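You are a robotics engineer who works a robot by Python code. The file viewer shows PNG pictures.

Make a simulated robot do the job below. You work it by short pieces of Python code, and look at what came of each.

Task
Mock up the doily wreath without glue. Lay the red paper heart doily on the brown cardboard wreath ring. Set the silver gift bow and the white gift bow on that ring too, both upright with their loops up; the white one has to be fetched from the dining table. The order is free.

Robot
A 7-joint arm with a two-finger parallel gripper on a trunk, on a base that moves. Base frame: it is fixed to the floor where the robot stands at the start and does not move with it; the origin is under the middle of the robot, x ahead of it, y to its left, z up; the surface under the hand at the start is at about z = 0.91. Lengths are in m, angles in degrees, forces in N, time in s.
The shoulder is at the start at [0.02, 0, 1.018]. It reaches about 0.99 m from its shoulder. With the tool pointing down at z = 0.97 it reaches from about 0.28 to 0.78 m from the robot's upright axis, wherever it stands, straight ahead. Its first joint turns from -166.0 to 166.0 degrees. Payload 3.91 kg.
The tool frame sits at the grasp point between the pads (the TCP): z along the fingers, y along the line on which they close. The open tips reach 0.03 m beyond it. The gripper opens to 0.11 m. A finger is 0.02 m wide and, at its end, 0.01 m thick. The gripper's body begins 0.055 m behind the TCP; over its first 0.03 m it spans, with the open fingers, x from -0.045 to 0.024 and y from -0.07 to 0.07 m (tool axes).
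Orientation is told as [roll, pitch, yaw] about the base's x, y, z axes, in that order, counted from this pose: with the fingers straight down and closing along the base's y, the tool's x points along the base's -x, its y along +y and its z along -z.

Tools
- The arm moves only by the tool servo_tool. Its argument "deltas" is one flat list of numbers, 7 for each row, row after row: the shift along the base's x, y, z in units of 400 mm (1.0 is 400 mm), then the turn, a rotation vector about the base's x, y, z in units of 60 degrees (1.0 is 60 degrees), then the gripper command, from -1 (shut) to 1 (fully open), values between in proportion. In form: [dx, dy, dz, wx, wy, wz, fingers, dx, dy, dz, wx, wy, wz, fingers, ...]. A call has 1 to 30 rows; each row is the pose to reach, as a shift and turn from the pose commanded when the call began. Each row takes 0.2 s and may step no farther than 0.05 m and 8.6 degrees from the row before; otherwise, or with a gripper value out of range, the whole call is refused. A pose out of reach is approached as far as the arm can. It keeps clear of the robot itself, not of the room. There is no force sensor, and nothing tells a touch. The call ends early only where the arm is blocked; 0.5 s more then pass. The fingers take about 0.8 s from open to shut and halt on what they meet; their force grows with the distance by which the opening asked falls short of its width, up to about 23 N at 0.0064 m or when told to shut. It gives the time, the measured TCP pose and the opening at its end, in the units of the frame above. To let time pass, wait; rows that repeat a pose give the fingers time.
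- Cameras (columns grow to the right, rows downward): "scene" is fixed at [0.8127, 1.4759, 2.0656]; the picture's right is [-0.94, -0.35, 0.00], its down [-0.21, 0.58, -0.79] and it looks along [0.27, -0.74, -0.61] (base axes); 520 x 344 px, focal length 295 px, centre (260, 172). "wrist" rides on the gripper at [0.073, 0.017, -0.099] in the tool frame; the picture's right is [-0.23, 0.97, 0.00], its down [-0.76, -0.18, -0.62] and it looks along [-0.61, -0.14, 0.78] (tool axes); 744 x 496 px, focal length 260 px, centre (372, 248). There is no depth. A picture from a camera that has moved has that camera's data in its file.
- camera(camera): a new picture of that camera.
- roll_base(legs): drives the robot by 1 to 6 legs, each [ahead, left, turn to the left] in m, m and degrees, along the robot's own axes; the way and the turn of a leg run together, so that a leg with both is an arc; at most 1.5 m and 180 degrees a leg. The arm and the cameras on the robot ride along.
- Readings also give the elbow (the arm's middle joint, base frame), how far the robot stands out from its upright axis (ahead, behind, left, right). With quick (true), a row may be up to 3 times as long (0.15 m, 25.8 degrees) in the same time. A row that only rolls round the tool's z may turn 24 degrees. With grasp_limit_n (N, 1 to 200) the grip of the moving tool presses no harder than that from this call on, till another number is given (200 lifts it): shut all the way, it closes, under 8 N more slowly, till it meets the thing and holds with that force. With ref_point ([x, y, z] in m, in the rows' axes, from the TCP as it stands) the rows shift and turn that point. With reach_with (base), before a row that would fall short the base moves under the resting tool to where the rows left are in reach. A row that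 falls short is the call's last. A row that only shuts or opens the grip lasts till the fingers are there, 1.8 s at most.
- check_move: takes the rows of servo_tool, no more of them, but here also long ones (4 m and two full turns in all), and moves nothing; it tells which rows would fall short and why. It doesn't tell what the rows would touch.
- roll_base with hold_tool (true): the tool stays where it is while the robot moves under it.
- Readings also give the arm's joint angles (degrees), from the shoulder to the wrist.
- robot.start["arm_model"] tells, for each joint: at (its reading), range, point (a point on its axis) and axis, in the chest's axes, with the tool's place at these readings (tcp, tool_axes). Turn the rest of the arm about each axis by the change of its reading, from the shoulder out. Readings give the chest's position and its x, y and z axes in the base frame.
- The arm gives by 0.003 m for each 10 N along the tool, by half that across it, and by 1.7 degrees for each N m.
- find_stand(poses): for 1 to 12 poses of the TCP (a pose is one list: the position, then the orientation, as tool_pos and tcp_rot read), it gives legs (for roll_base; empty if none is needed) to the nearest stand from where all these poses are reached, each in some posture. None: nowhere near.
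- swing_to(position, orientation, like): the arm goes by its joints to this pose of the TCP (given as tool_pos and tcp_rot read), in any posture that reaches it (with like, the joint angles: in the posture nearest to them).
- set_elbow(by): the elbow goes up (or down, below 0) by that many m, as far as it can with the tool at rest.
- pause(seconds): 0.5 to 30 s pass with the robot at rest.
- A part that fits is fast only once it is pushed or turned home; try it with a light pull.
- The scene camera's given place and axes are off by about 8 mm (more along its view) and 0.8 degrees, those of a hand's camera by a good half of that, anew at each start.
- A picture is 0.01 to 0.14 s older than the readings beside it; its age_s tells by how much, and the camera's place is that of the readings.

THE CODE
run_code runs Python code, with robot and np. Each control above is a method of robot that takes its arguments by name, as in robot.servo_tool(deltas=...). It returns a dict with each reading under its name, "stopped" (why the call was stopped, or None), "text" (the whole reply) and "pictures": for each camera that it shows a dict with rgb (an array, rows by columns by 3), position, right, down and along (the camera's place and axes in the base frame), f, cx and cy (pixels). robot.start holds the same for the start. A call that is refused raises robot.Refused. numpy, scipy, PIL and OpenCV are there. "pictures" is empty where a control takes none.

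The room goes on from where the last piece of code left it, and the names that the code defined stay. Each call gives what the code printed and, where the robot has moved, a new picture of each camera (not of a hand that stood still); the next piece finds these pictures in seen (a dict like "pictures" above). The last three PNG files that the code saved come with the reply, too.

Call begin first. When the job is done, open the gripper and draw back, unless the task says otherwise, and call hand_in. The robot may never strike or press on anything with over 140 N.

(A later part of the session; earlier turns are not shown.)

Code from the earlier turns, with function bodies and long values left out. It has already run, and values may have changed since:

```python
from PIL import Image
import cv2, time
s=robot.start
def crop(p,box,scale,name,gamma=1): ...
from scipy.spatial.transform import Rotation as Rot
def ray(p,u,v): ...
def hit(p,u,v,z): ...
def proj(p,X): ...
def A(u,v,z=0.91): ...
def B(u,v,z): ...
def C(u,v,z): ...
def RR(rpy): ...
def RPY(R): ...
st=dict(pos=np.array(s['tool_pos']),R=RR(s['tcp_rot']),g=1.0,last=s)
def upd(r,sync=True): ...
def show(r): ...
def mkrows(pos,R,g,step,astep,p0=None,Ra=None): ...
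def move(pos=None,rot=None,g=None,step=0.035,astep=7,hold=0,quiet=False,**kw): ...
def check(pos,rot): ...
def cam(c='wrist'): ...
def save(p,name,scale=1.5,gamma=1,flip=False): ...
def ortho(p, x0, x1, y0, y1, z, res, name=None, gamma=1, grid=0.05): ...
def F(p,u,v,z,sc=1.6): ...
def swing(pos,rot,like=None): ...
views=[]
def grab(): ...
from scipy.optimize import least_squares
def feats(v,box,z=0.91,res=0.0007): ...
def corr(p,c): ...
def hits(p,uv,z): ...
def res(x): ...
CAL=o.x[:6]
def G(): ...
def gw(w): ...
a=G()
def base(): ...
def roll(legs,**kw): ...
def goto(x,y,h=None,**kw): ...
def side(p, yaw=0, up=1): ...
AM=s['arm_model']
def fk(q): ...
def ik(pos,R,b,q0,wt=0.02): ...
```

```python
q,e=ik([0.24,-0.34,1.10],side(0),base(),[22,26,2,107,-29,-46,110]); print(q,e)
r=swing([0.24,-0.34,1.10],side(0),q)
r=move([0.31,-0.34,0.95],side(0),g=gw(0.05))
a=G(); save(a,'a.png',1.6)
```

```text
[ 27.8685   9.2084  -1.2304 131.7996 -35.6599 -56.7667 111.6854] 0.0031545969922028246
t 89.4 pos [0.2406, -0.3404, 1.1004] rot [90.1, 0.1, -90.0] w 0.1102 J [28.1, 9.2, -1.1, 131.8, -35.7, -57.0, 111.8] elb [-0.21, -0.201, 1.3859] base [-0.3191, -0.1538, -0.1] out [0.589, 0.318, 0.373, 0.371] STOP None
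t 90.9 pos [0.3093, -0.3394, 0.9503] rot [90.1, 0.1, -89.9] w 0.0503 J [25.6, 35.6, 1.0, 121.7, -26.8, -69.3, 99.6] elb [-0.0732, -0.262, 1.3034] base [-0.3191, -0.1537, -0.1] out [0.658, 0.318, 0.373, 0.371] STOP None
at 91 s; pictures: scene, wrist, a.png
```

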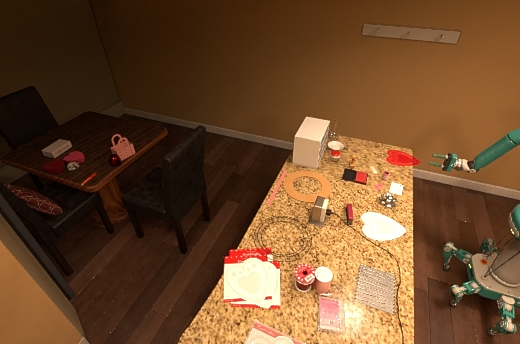

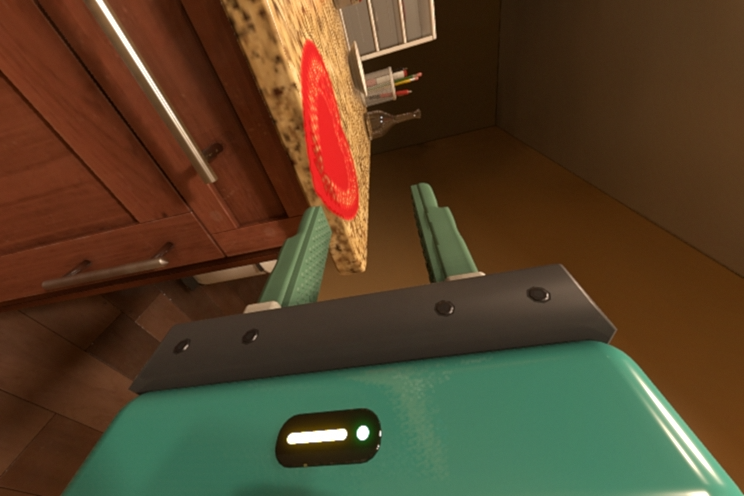

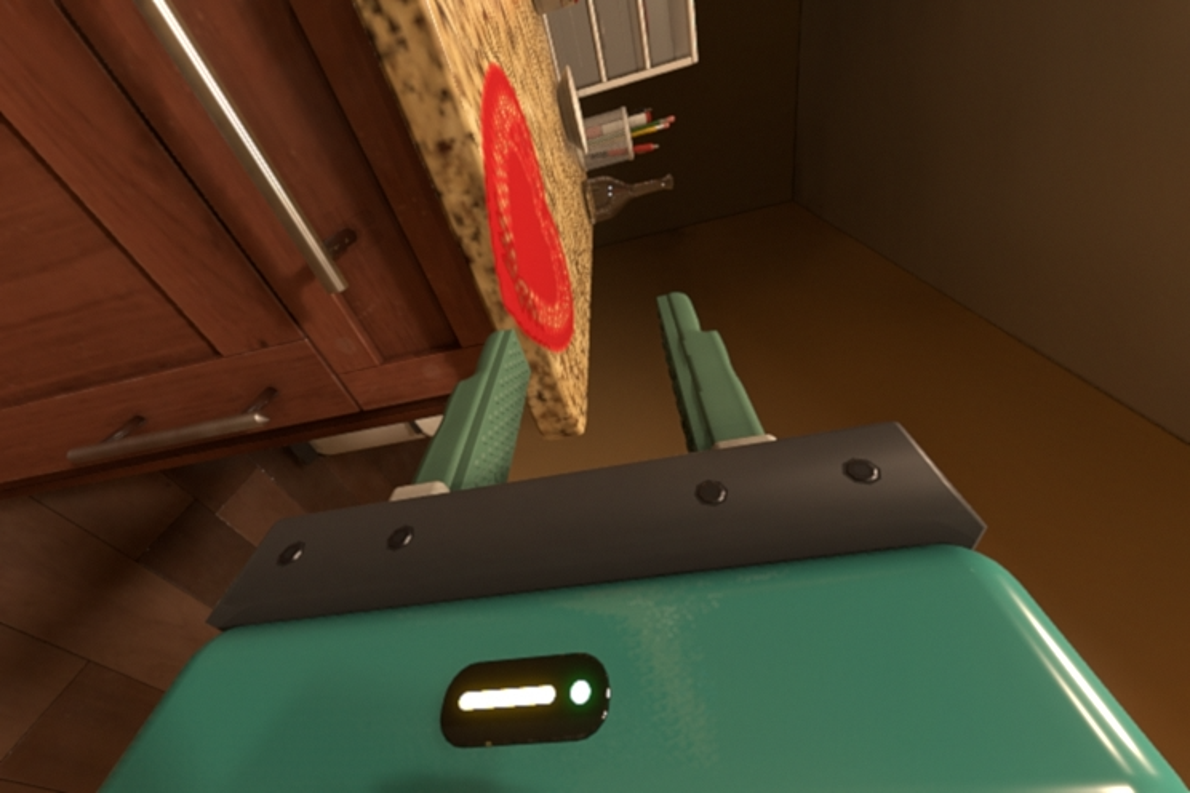

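```python
def redmask(im):
    f=im.astype(float); m=((f[...,0]>2.6*f[...,1])&(f[...,0]>2.4*f[...,2])&(f[...,0]>70)).astype(np.uint8)
    return m
v=corr(views[3],CAL); res_=0.0005
im=ortho(v,0.45,0.78,-0.48,-0.2,0.912,res_,grid=0)
m=cv2.morphologyEx(redmask(im),cv2.MORPH_CLOSE,np.ones((7,7),np.uint8)); m=cv2.morphologyEx(m,cv2.MORPH_OPEN,np.ones((5,5),np.uint8))
cs,_=cv2.findContours(m,cv2.RETR_EXTERNAL,cv2.CHAIN_APPROX_NONE); c=max(cs,key=cv2.contourArea)
mm=cv2.moments(c); com=np.array([0.78-mm['m01']/mm['m00']*res_,-0.2-mm['m10']/mm['m00']*res_])
OUT=np.stack([0.78-c[:,0,1]*res_,-0.2-c[:,0,0]*res_],1)
tip0=OUT[OUT[:,0].argmin()]
print('com',com,'tip',tip0,OUT.min(0),OUT.max(0))
OUTL=np.c_[OUT-com,np.zeros(len(OUT))][::8]
def virt(p,look,f=600,W=1000,H=700,up=[0,0,1],gamma=1):
    al=np.array(look,float)-p['position'];al/=np.linalg.norm(al)
    ri=np.cross(al,up);ri/=np.linalg.norm(ri);dn=np.cross(al,ri)
    q=dict(position=p['position'],right=ri,down=dn,along=al,f=f,cx=W/2,cy=H/2)
    U,V=np.meshgrid(np.arange(W)+.5,np.arange(H)+.5)
    D=al+((U-W/2)/f)[...,None]*ri+((V-H/2)/f)[...,None]*dn
    uv=proj(p,p['position']+D).astype(np.float32)
    im=cv2.remap(p['rgb'],uv[...,0]-.5,uv[...,1]-.5,cv2.INTER_CUBIC); im[(D@p['along'])<0.05]=0
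    q['rgb']=(255*(im/255.)**gamma).astype(np.uint8); return q
def draw(q,pts,name,col=(0,255,255),r=1):
    im=np.ascontiguousarray(q['rgb']).copy()
    if pts is not None:
        for u,v in proj(q,np.array(pts)):
            if abs(u)<1e4 and abs(v)<1e4: cv2.circle(im,(int(u),int(v)),r,col,-1)
    Image.fromarray(im).save(name)
dc=np.array([com[0]-0.1235,com[1],0.912])
draw(virt(a,[0.43,-0.34,0.912],f=900),OUTL+dc,'a.png')
r=move([0.335,-0.34,0.912],side(0),step=0.015)
b=G(); draw(virt(b,[0.43,-0.34,0.912],f=900),OUTL+dc,'b.png')
```

```text
com [ 0.6243 -0.3405] tip [ 0.5065 -0.336 ] [ 0.5065 -0.4345] [ 0.717 -0.248]
t 92.1 pos [0.3349, -0.3395, 0.9131] rot [90.1, 0.1, -89.9] w 0.0503 J [24.9, 42.5, 1.7, 116.2, -25.5, -70.2, 98.0] elb [-0.0395, -0.2737, 1.2712] base [-0.3191, -0.1537, -0.1] out [0.684, 0.318, 0.373, 0.371] STOP None
at 92 s; pictures: scene, wrist, a.png, b.png
```

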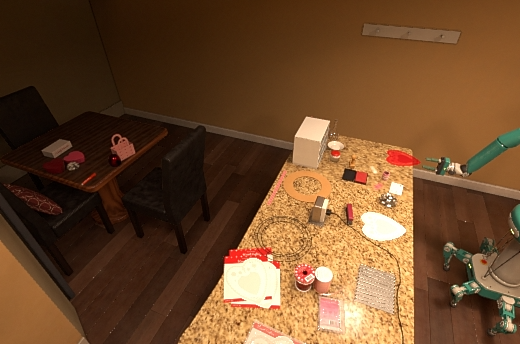

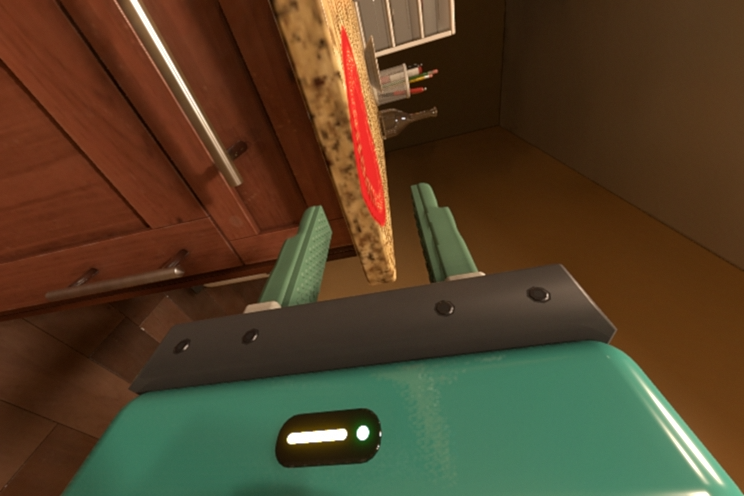

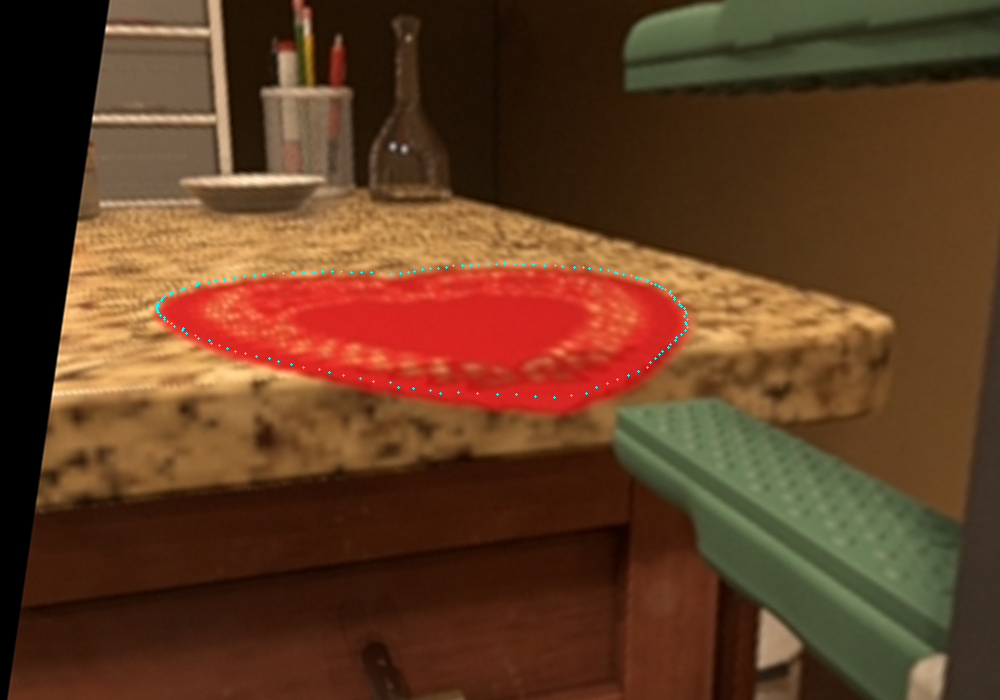

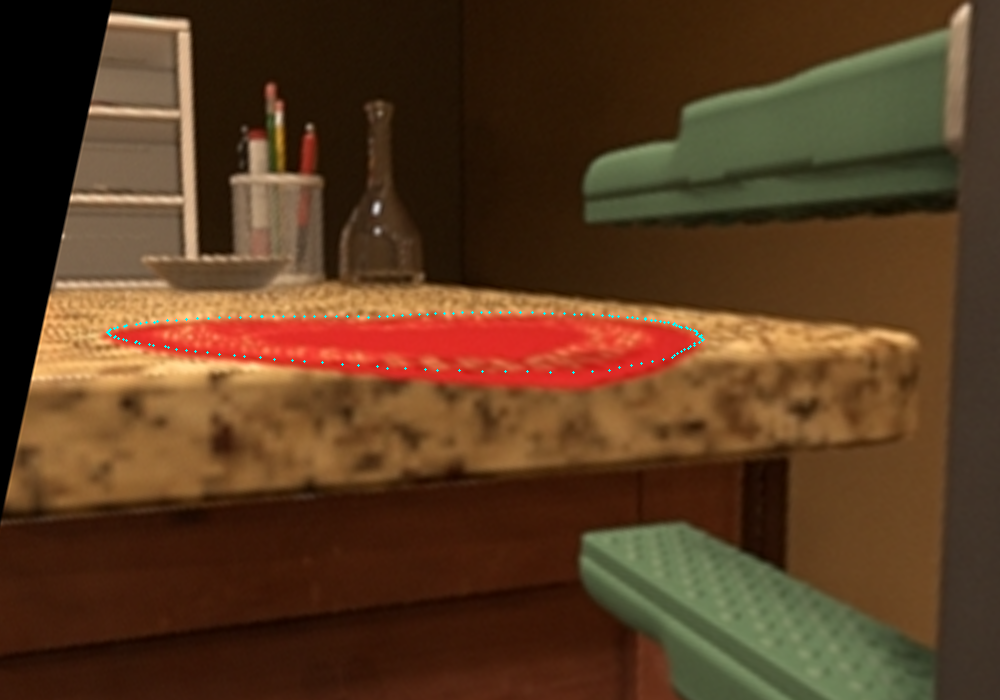

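```python
r=move([0.397,-0.339,0.9105],side(0),step=0.01)
b=G(); draw(virt(b,[0.43,-0.34,0.912],f=700),OUTL+dc,'a.png')
```

```text
t 94.1 pos [0.3969, -0.3386, 0.9093] rot [90.0, 0.1, -90.0] w 0.0503 J [22.4, 47.1, 2.0, 105.5, -23.6, -64.1, 99.3] elb [-0.0155, -0.2662, 1.2439] base [-0.3191, -0.1537, -0.1] out [0.746, 0.318, 0.373, 0.371] STOP None
at 94 s; pictures: scene, wrist, a.png
```

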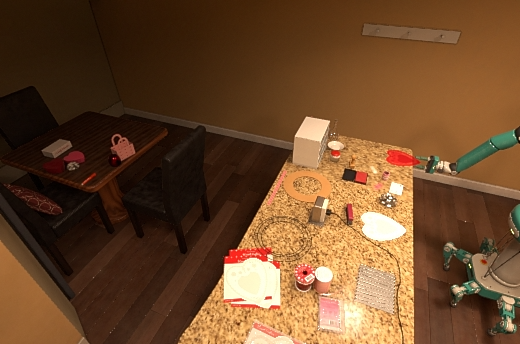

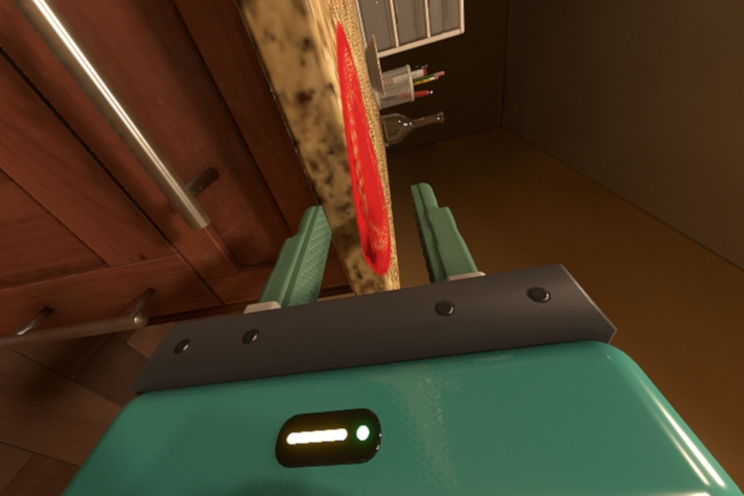

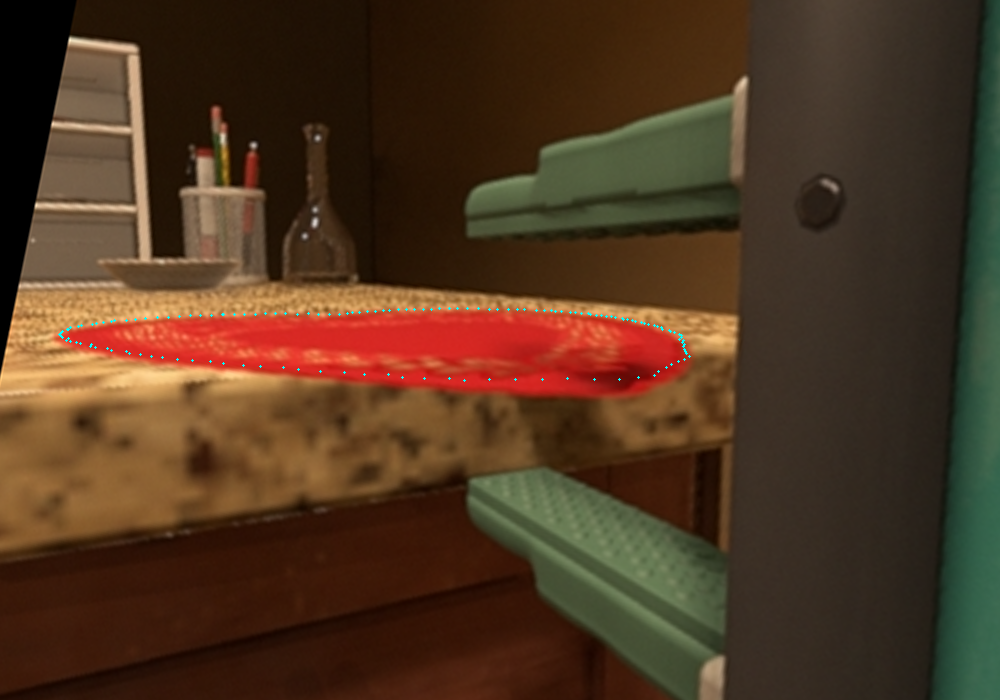

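```python
r=move([0.397,-0.339,0.9125],side(0),g=gw(0.03),hold=1)
r=move(g=gw(0.015)); r=move(g=gw(0.007)); r=move(g=-1,hold=2)
b=G(); draw(virt(b,[0.45,-0.34,0.912],f=700),OUTL+dc,'a.png')
r=move([0.397,-0.339,0.945],side(0),step=0.005)
b=G(); draw(virt(b,[0.45,-0.34,0.93],f=700),OUTL+dc,'b.png')
```

```text
t 94.6 pos [0.3966, -0.337, 0.9122] rot [90.0, 0.1, -90.0] w 0.0305 J [22.3, 46.8, 2.1, 105.7, -23.5, -64.0, 99.3] elb [-0.0169, -0.2679, 1.2512] base [-0.3191, -0.1537, -0.1] out [0.745, 0.318, 0.373, 0.371] STOP None
t 95.2 pos [0.3967, -0.337, 0.912] rot [90.0, 0.1, -90.0] w 0.0155 J [22.3, 46.8, 2.1, 105.7, -23.5, -63.9, 99.3] elb [-0.0169, -0.2679, 1.2512] base [-0.3191, -0.1537, -0.1] out [0.745, 0.318, 0.373, 0.371] STOP None
t 95.8 pos [0.3967, -0.337, 0.912] rot [90.0, 0.1, -90.0] w 0.007 J [22.3, 46.8, 2.1, 105.7, -23.5, -63.9, 99.3] elb [-0.0169, -0.2679, 1.2512] base [-0.3191, -0.1537, -0.1] out [0.745, 0.319, 0.373, 0.371] STOP None
t 96.8 pos [0.3966, -0.337, 0.9119] rot [90.0, 0.1, -90.0] w 0.0014 J [22.3, 46.8, 2.1, 105.7, -23.5, -63.9, 99.3] elb [-0.0169, -0.2679, 1.2512] base [-0.3191, -0.1537, -0.1] out [0.745, 0.319, 0.373, 0.371] STOP None
t 98.6 pos [0.3966, -0.3374, 0.9441] rot [90.0, 0.1, -90.0] w 0.0014 J [22.6, 42.8, 2.4, 106.7, -24.1, -61.1, 100.5] elb [-0.0341, -0.2615, 1.2667] base [-0.3191, -0.1537, -0.1] out [0.746, 0.319, 0.373, 0.371] STOP None
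at 99 s; pictures: scene, wrist, a.png, b.png
```

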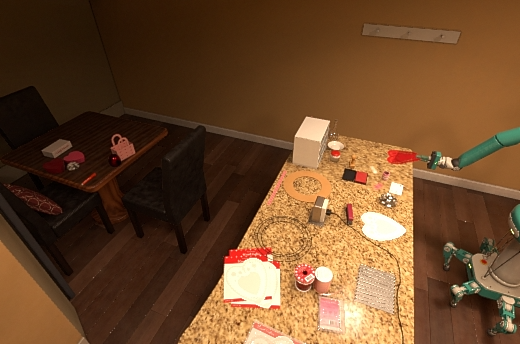

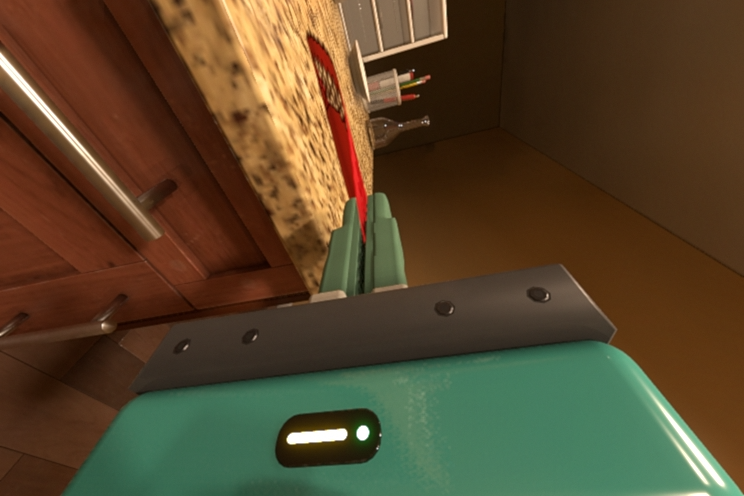

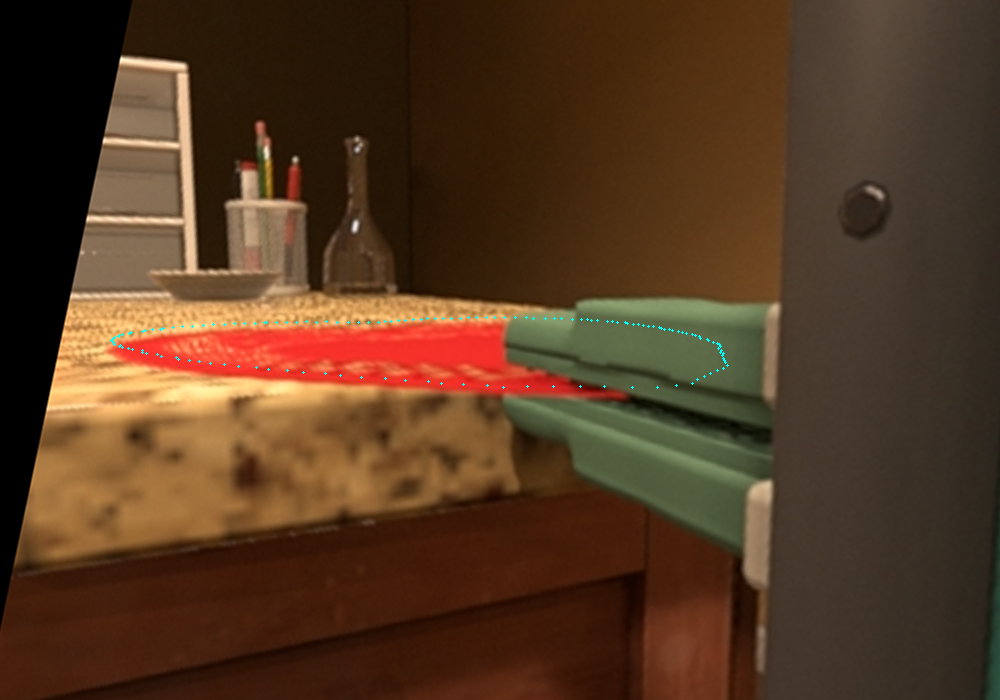

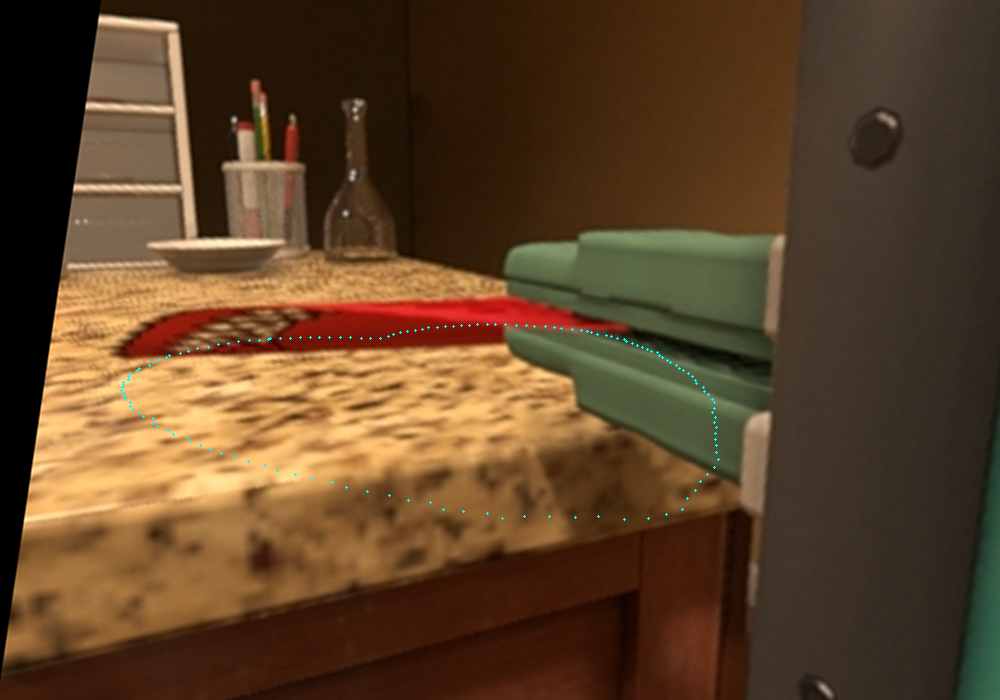

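```python
r=move([0.397,-0.339,1.03],side(0),step=0.008)
b=G(); draw(virt(b,[0.47,-0.34,1.0],f=600),None,'a.png')
r=move([0.397,-0.339,1.15],side(0),step=0.012)
b=G(); draw(virt(b,[0.47,-0.34,1.12],f=600),None,'b.png')
crop(cam('scene'),(340,80,520,220),6,'c.png')
```

```text
t 101.3 pos [0.3943, -0.3378, 1.0307] rot [90.0, 0.1, -90.0] w 0.0014 J [23.5, 33.0, 3.5, 107.7, -26.3, -53.0, 104.6] elb [-0.0779, -0.2434, 1.317] base [-0.3191, -0.1537, -0.1] out [0.745, 0.319, 0.373, 0.371] STOP None
t 104.1 pos [0.3972, -0.3379, 1.15] rot [90.0, 0.1, -90.0] w 0.0014 J [25.2, 22.0, 5.5, 104.3, -32.5, -40.1, 113.8] elb [-0.138, -0.2274, 1.3555] base [-0.3191, -0.1537, -0.1] out [0.746, 0.319, 0.373, 0.371] STOP None
at 105 s; pictures: scene, wrist, a.png, b.png, c.png
```

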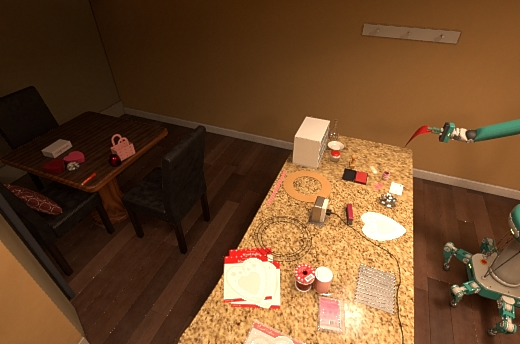

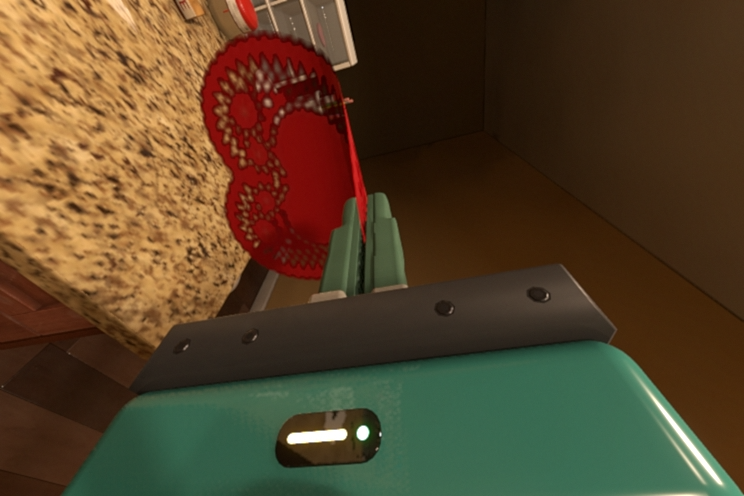

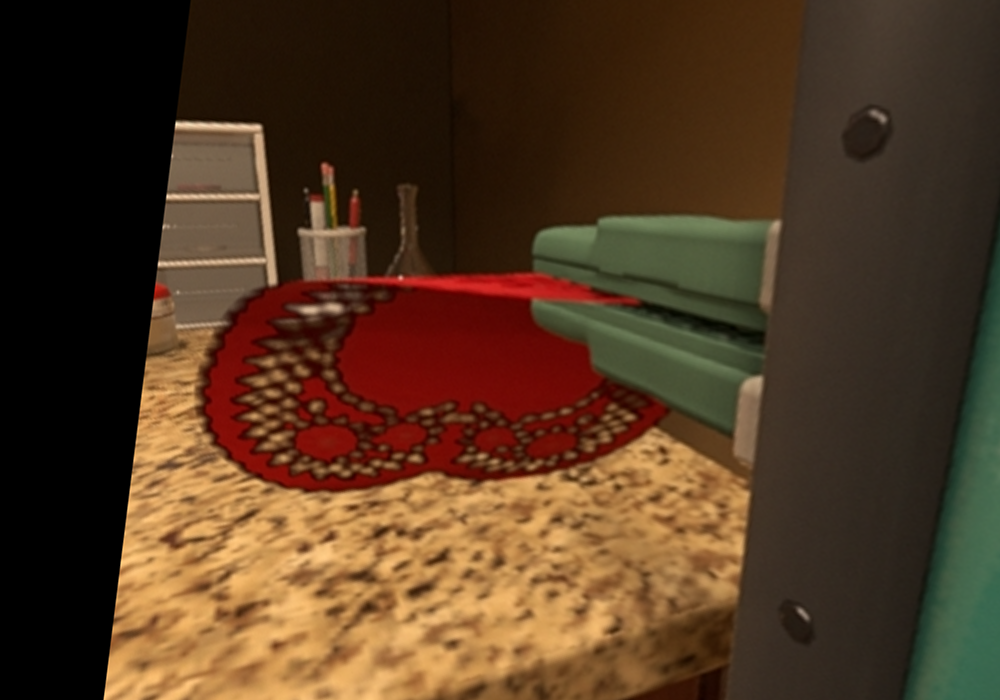

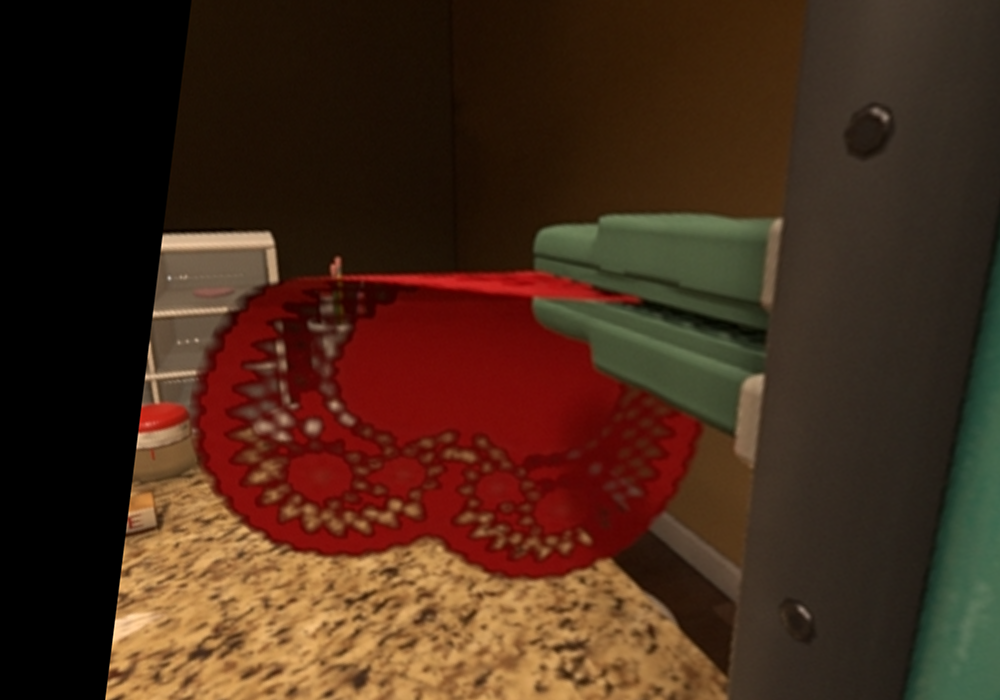

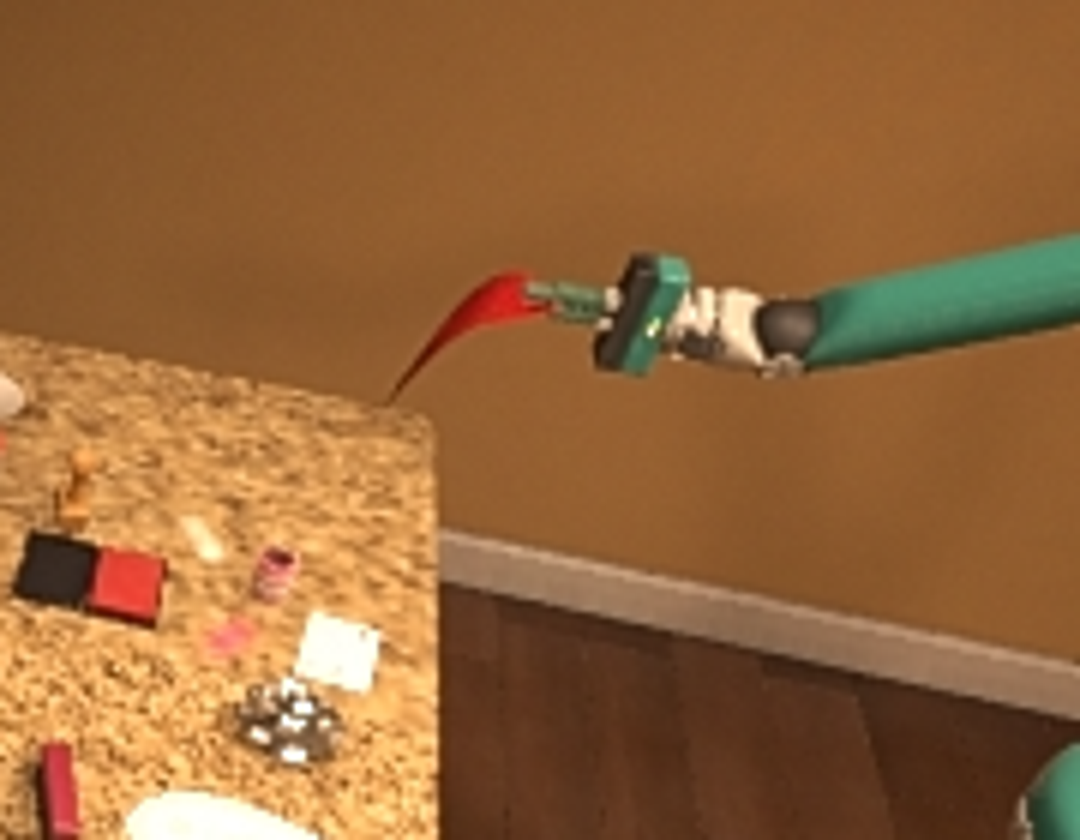

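```python
q=virt(b,[0.47,-0.34,1.12],f=600)
o_,d_=ray(q,432,536); X=o_+d_*((-0.340-o_[1])/d_[1]); print('notch',X,X-b['tp'])
r=move([0.397,-0.339,1.20],side(0),step=0.015)
r=move([0.40,0.152,1.20],side(0),step=0.02)
r=goto(0.0,-0.15)
b=G(); draw(virt(b,st['pos']+[0.12,0,-0.1],f=450),None,'a.png')
```

```text
notch [ 0.5644 -0.34    0.9963] [ 0.1672 -0.0021 -0.1537]
t 105.8 pos [0.3977, -0.339, 1.1988] rot [90.0, 0.1, -89.9] w 0.0014 J [26.3, 18.6, 6.7, 101.4, -37.0, -34.8, 119.5] elb [-0.1543, -0.2184, 1.3643] base [-0.319, -0.1538, -0.1] out [0.746, 0.319, 0.373, 0.371] STOP None
t 111.6 pos [0.3993, 0.1525, 1.1995] rot [90.0, 0.1, -90.0] w 0.0014 J [-26.0, 26.3, 7.8, 90.0, 53.7, -42.3, 40.8] elb [-0.1174, -0.0588, 1.3441] base [-0.3191, -0.1538, -0.1] out [0.747, 0.319, 0.407, 0.371] STOP None
t 117.2 pos [0.7158, 0.1563, 1.1988] rot [90.0, 0.1, -90.0] w 0.0014 J [-26.0, 26.4, 7.8, 89.9, 53.6, -42.3, 40.9] elb [0.2007, -0.0557, 1.3391] base [-0.0031, -0.1472, -0.2] out [0.747, 0.324, 0.407, 0.373] STOP None
at 117 s; pictures: scene, wrist, a.png
```

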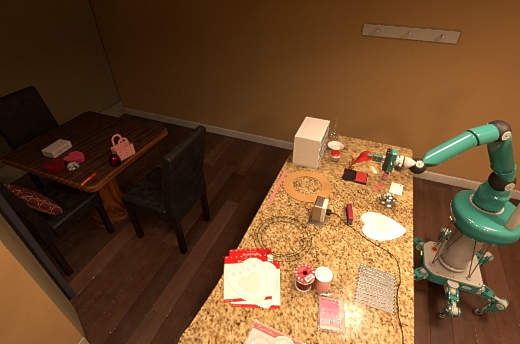

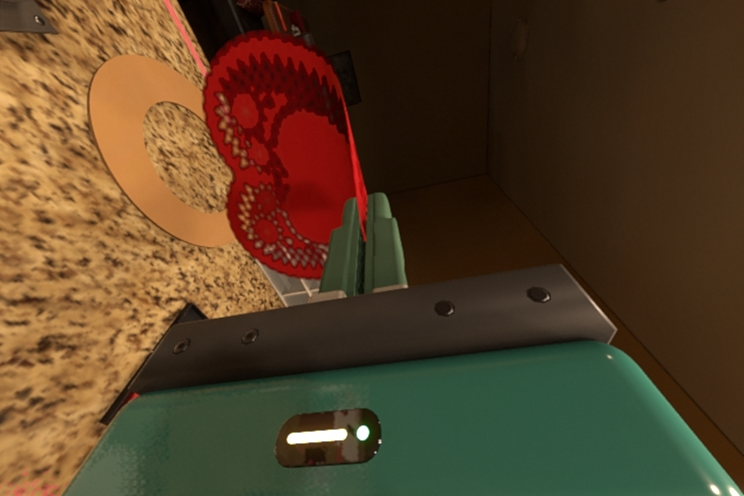

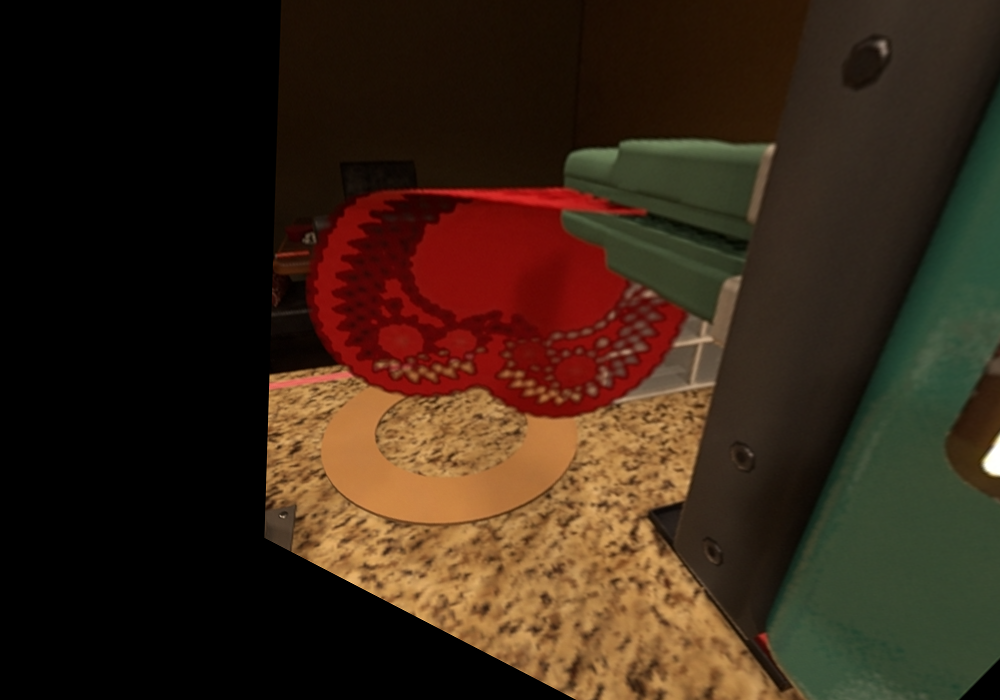

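```python
RC=np.array([1.019,0.152,0.915])
def circ(c,r,n=72): 
    t=np.linspace(0,2*np.pi,n,endpoint=False); return np.array(c)+np.c_[r*np.cos(t),r*np.sin(t),0*t]
def ringpts(): return np.vstack([circ(RC,0.139),circ(RC,0.084)])
check([0.895,0.152,1.06],side(0))
r=move([0.895,0.152,1.14],side(0),step=0.015)
r=move([0.895,0.152,1.065],side(0),step=0.008,hold=3)
b=G(); draw(virt(b,st['pos']+[0.12,0,-0.1],f=450),ringpts(),'a.png')
crop(cam('scene'),(260,120,420,240),6,'c.png')
```

```text
every row is in reach
t 120.5 pos [0.8937, 0.1532, 1.1408] rot [90.0, 0.1, -90.0] w 0.0014 J [-21.7, 56.4, 6.1, 47.3, 59.5, -29.2, 28.5] elb [0.3287, -0.0199, 1.1951] base [-0.003, -0.1473, -0.2] out [0.926, 0.324, 0.403, 0.373] STOP None
t 123.5 pos [0.8947, 0.1528, 1.0651] rot [90.0, 0.1, -90.0] w 0.0014 J [-21.8, 60.1, 5.5, 51.1, 48.9, -33.1, 41.0] elb [0.3399, -0.0182, 1.174] base [-0.003, -0.1473, -0.2] out [0.926, 0.324, 0.403, 0.373] STOP None
at 124 s; pictures: scene, wrist, a.png, c.png
```

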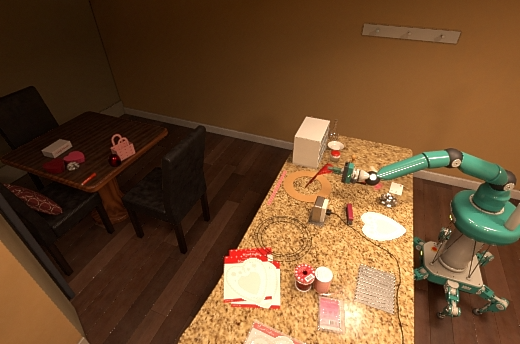

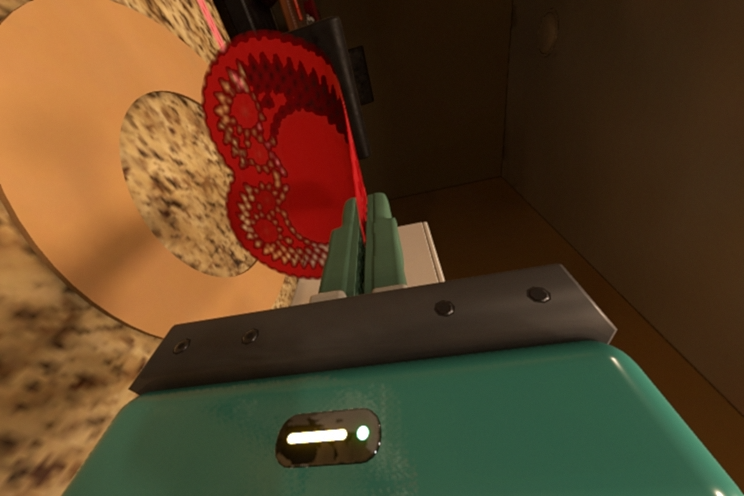

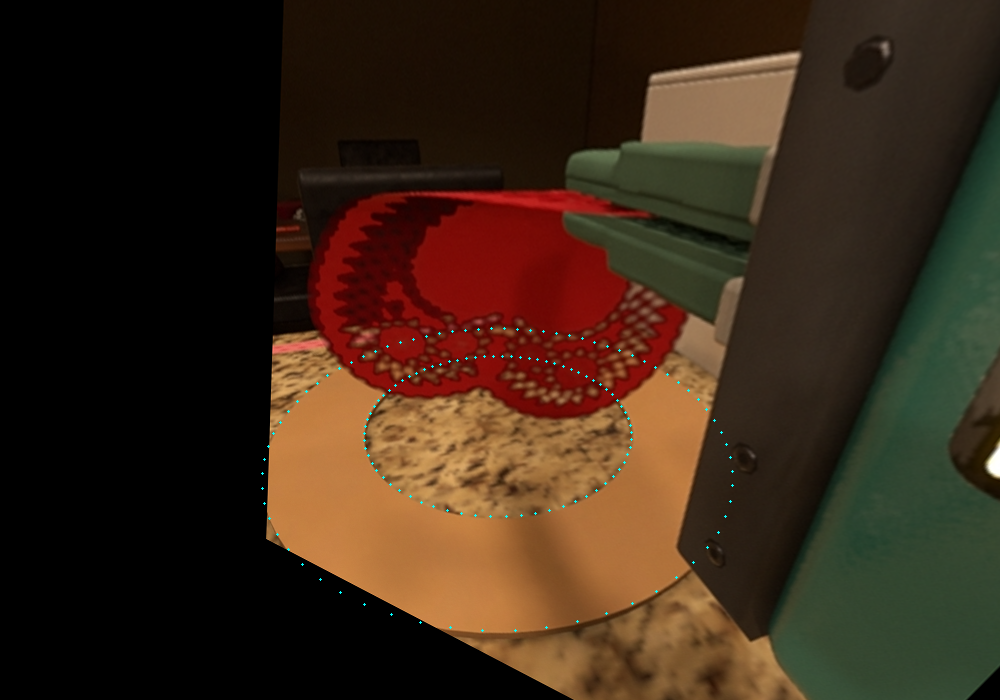

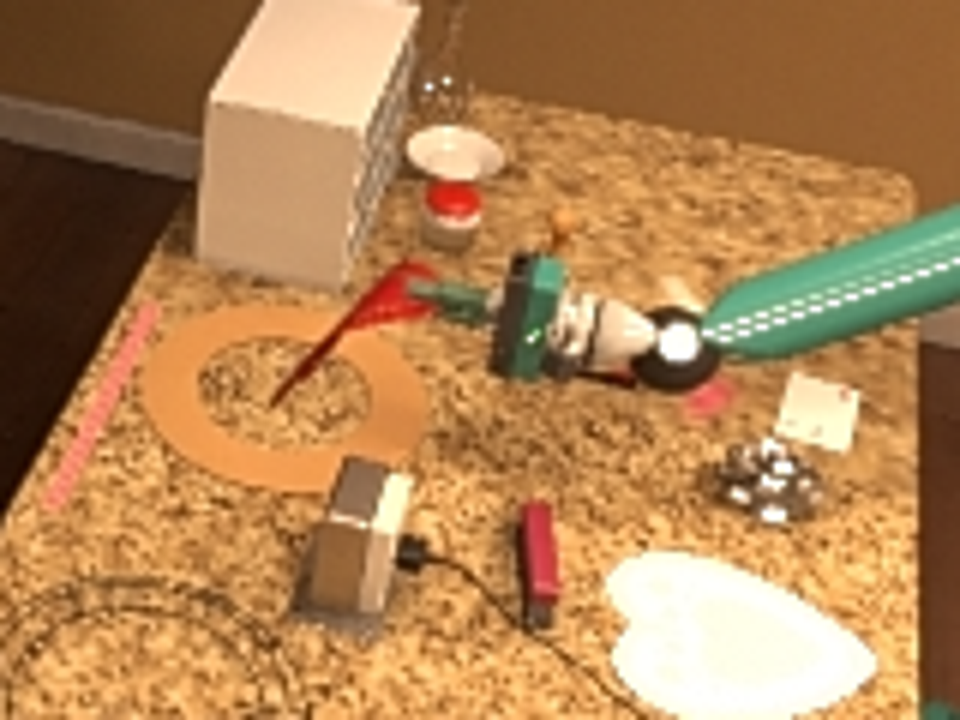

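```python
r=move([0.893,0.152,1.037],side(0),step=0.005)
b=G(); draw(virt(b,st['pos']+[0.12,0,-0.08],f=450),ringpts(),'a.png')
r=move([0.862,0.152,1.012],side(6),step=0.005,astep=1.5)
b=G(); draw(virt(b,st['pos']+[0.12,0,-0.08],f=450),ringpts(),'b.png')
crop(cam('scene'),(260,120,420,240),6,'c.png')
```

```text
t 125.3 pos [0.8917, 0.1524, 1.0376] rot [90.0, 0.1, -90.0] w 0.0014 J [-21.8, 61.7, 5.5, 52.4, 45.6, -35.0, 44.8] elb [0.3429, -0.0138, 1.1631] base [-0.003, -0.1473, -0.2] out [0.924, 0.324, 0.403, 0.373] STOP None
t 127.6 pos [0.8597, 0.1529, 1.012] rot [84.1, -0.1, -89.8] w 0.0014 J [-21.8, 56.6, 6.6, 62.7, 48.5, -35.2, 44.0] elb [0.3325, -0.0214, 1.192] base [-0.0029, -0.1473, -0.2] out [0.894, 0.324, 0.404, 0.373] STOP None
at 128 s; pictures: scene, wrist, a.png, b.png, c.png
```

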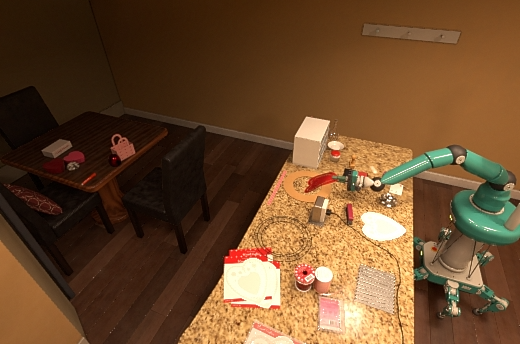

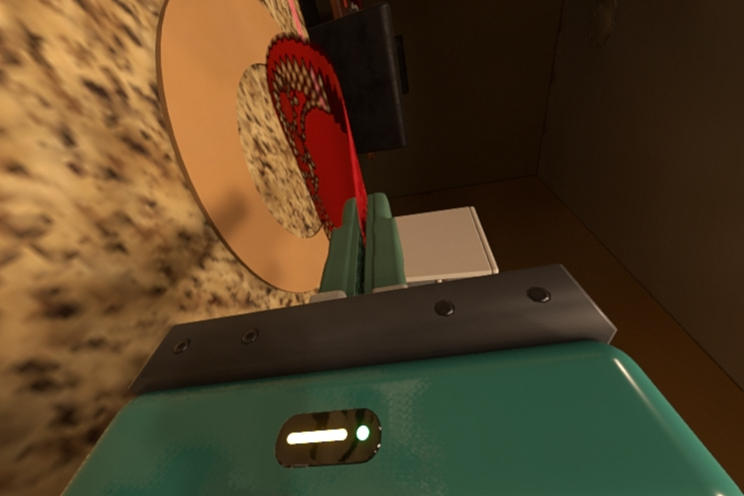

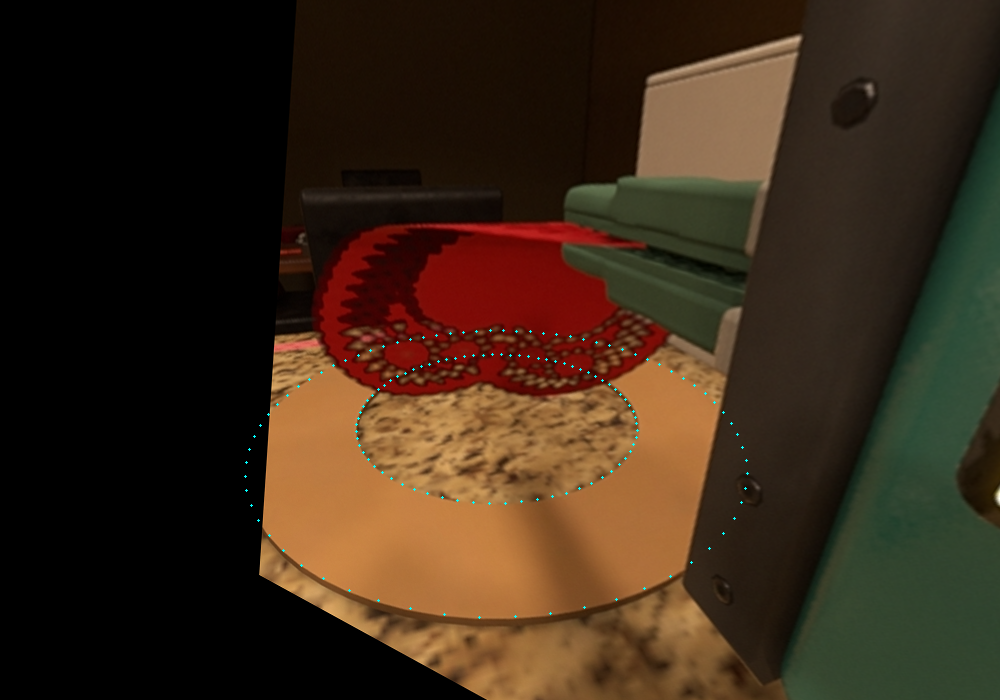

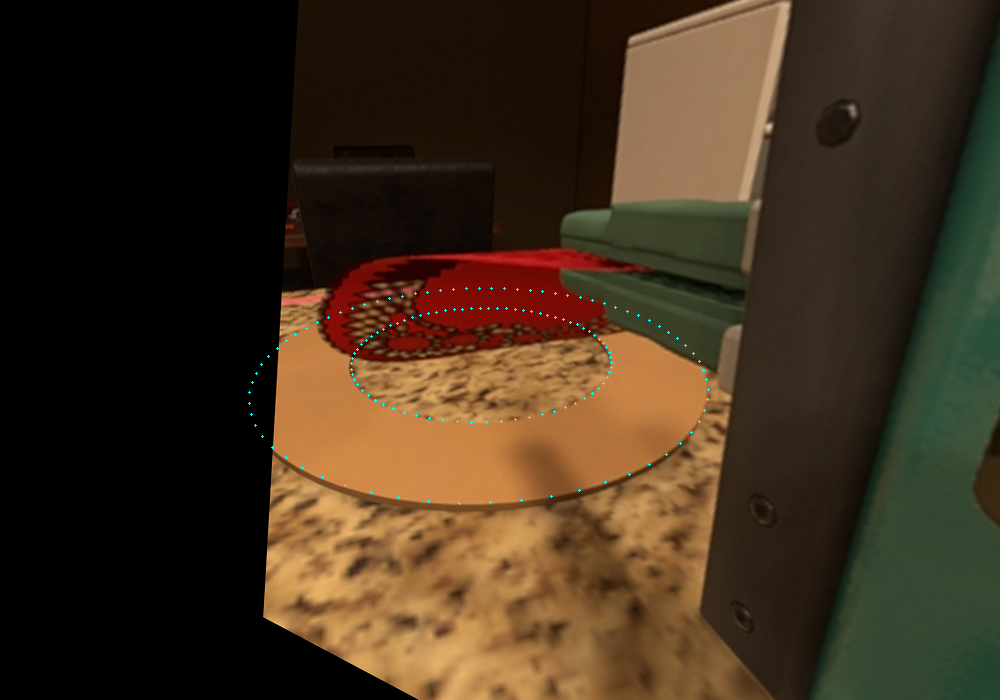

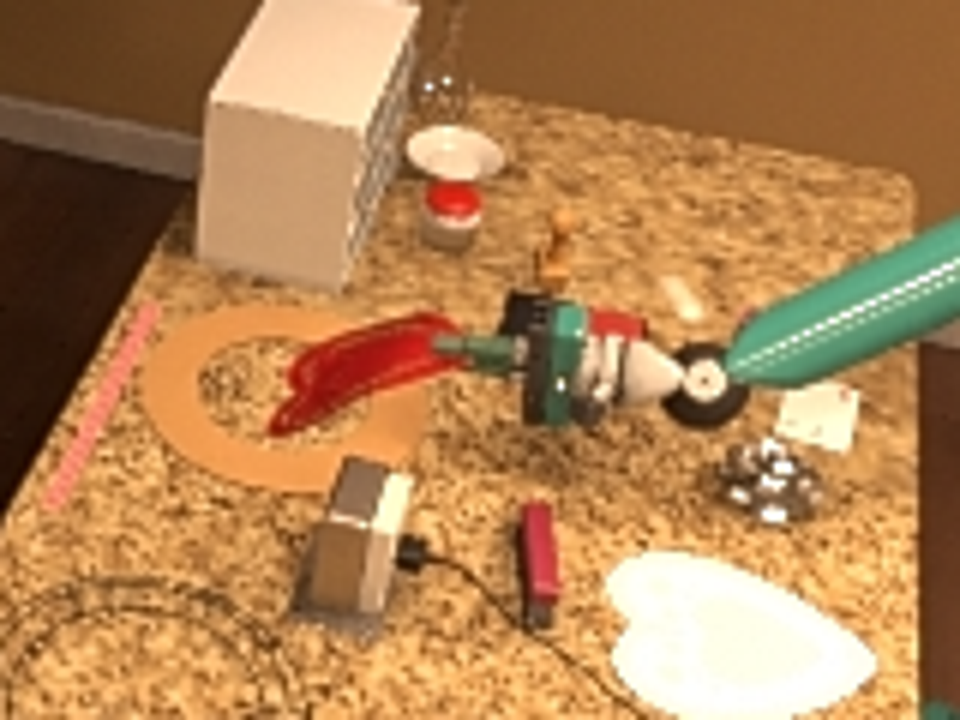

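```python
r=move([0.843,0.152,0.985],side(20),step=0.005,astep=2)
b=G(); draw(virt(b,st['pos']+[0.1,0,-0.06],f=450),ringpts(),'a.png')
r=move([0.835,0.152,0.962],side(34),step=0.004,astep=2)
b=G(); draw(virt(b,st['pos']+[0.1,0,-0.05],f=450),ringpts(),'b.png')
crop(cam('scene'),(260,120,420,240),6,'c.png')
```

```text
t 130.1 pos [0.8392, 0.1516, 0.9859] rot [69.8, 0.1, -89.9] w 0.0014 J [-20.8, 53.7, 8.5, 65.0, 72.0, -27.8, 22.6] elb [0.3235, -0.0261, 1.2121] base [-0.003, -0.1473, -0.2] out [0.876, 0.324, 0.402, 0.373] STOP None
t 132.2 pos [0.8341, 0.1515, 0.962] rot [55.8, 0.2, -90.0] w 0.0014 J [-14.9, 56.0, 20.1, 59.7, 100.6, -31.3, -12.0] elb [0.3367, -0.0514, 1.2009] base [-0.003, -0.1473, -0.2] out [0.867, 0.324, 0.403, 0.373] STOP None
at 132 s; pictures: scene, wrist, a.png, b.png, c.png
```

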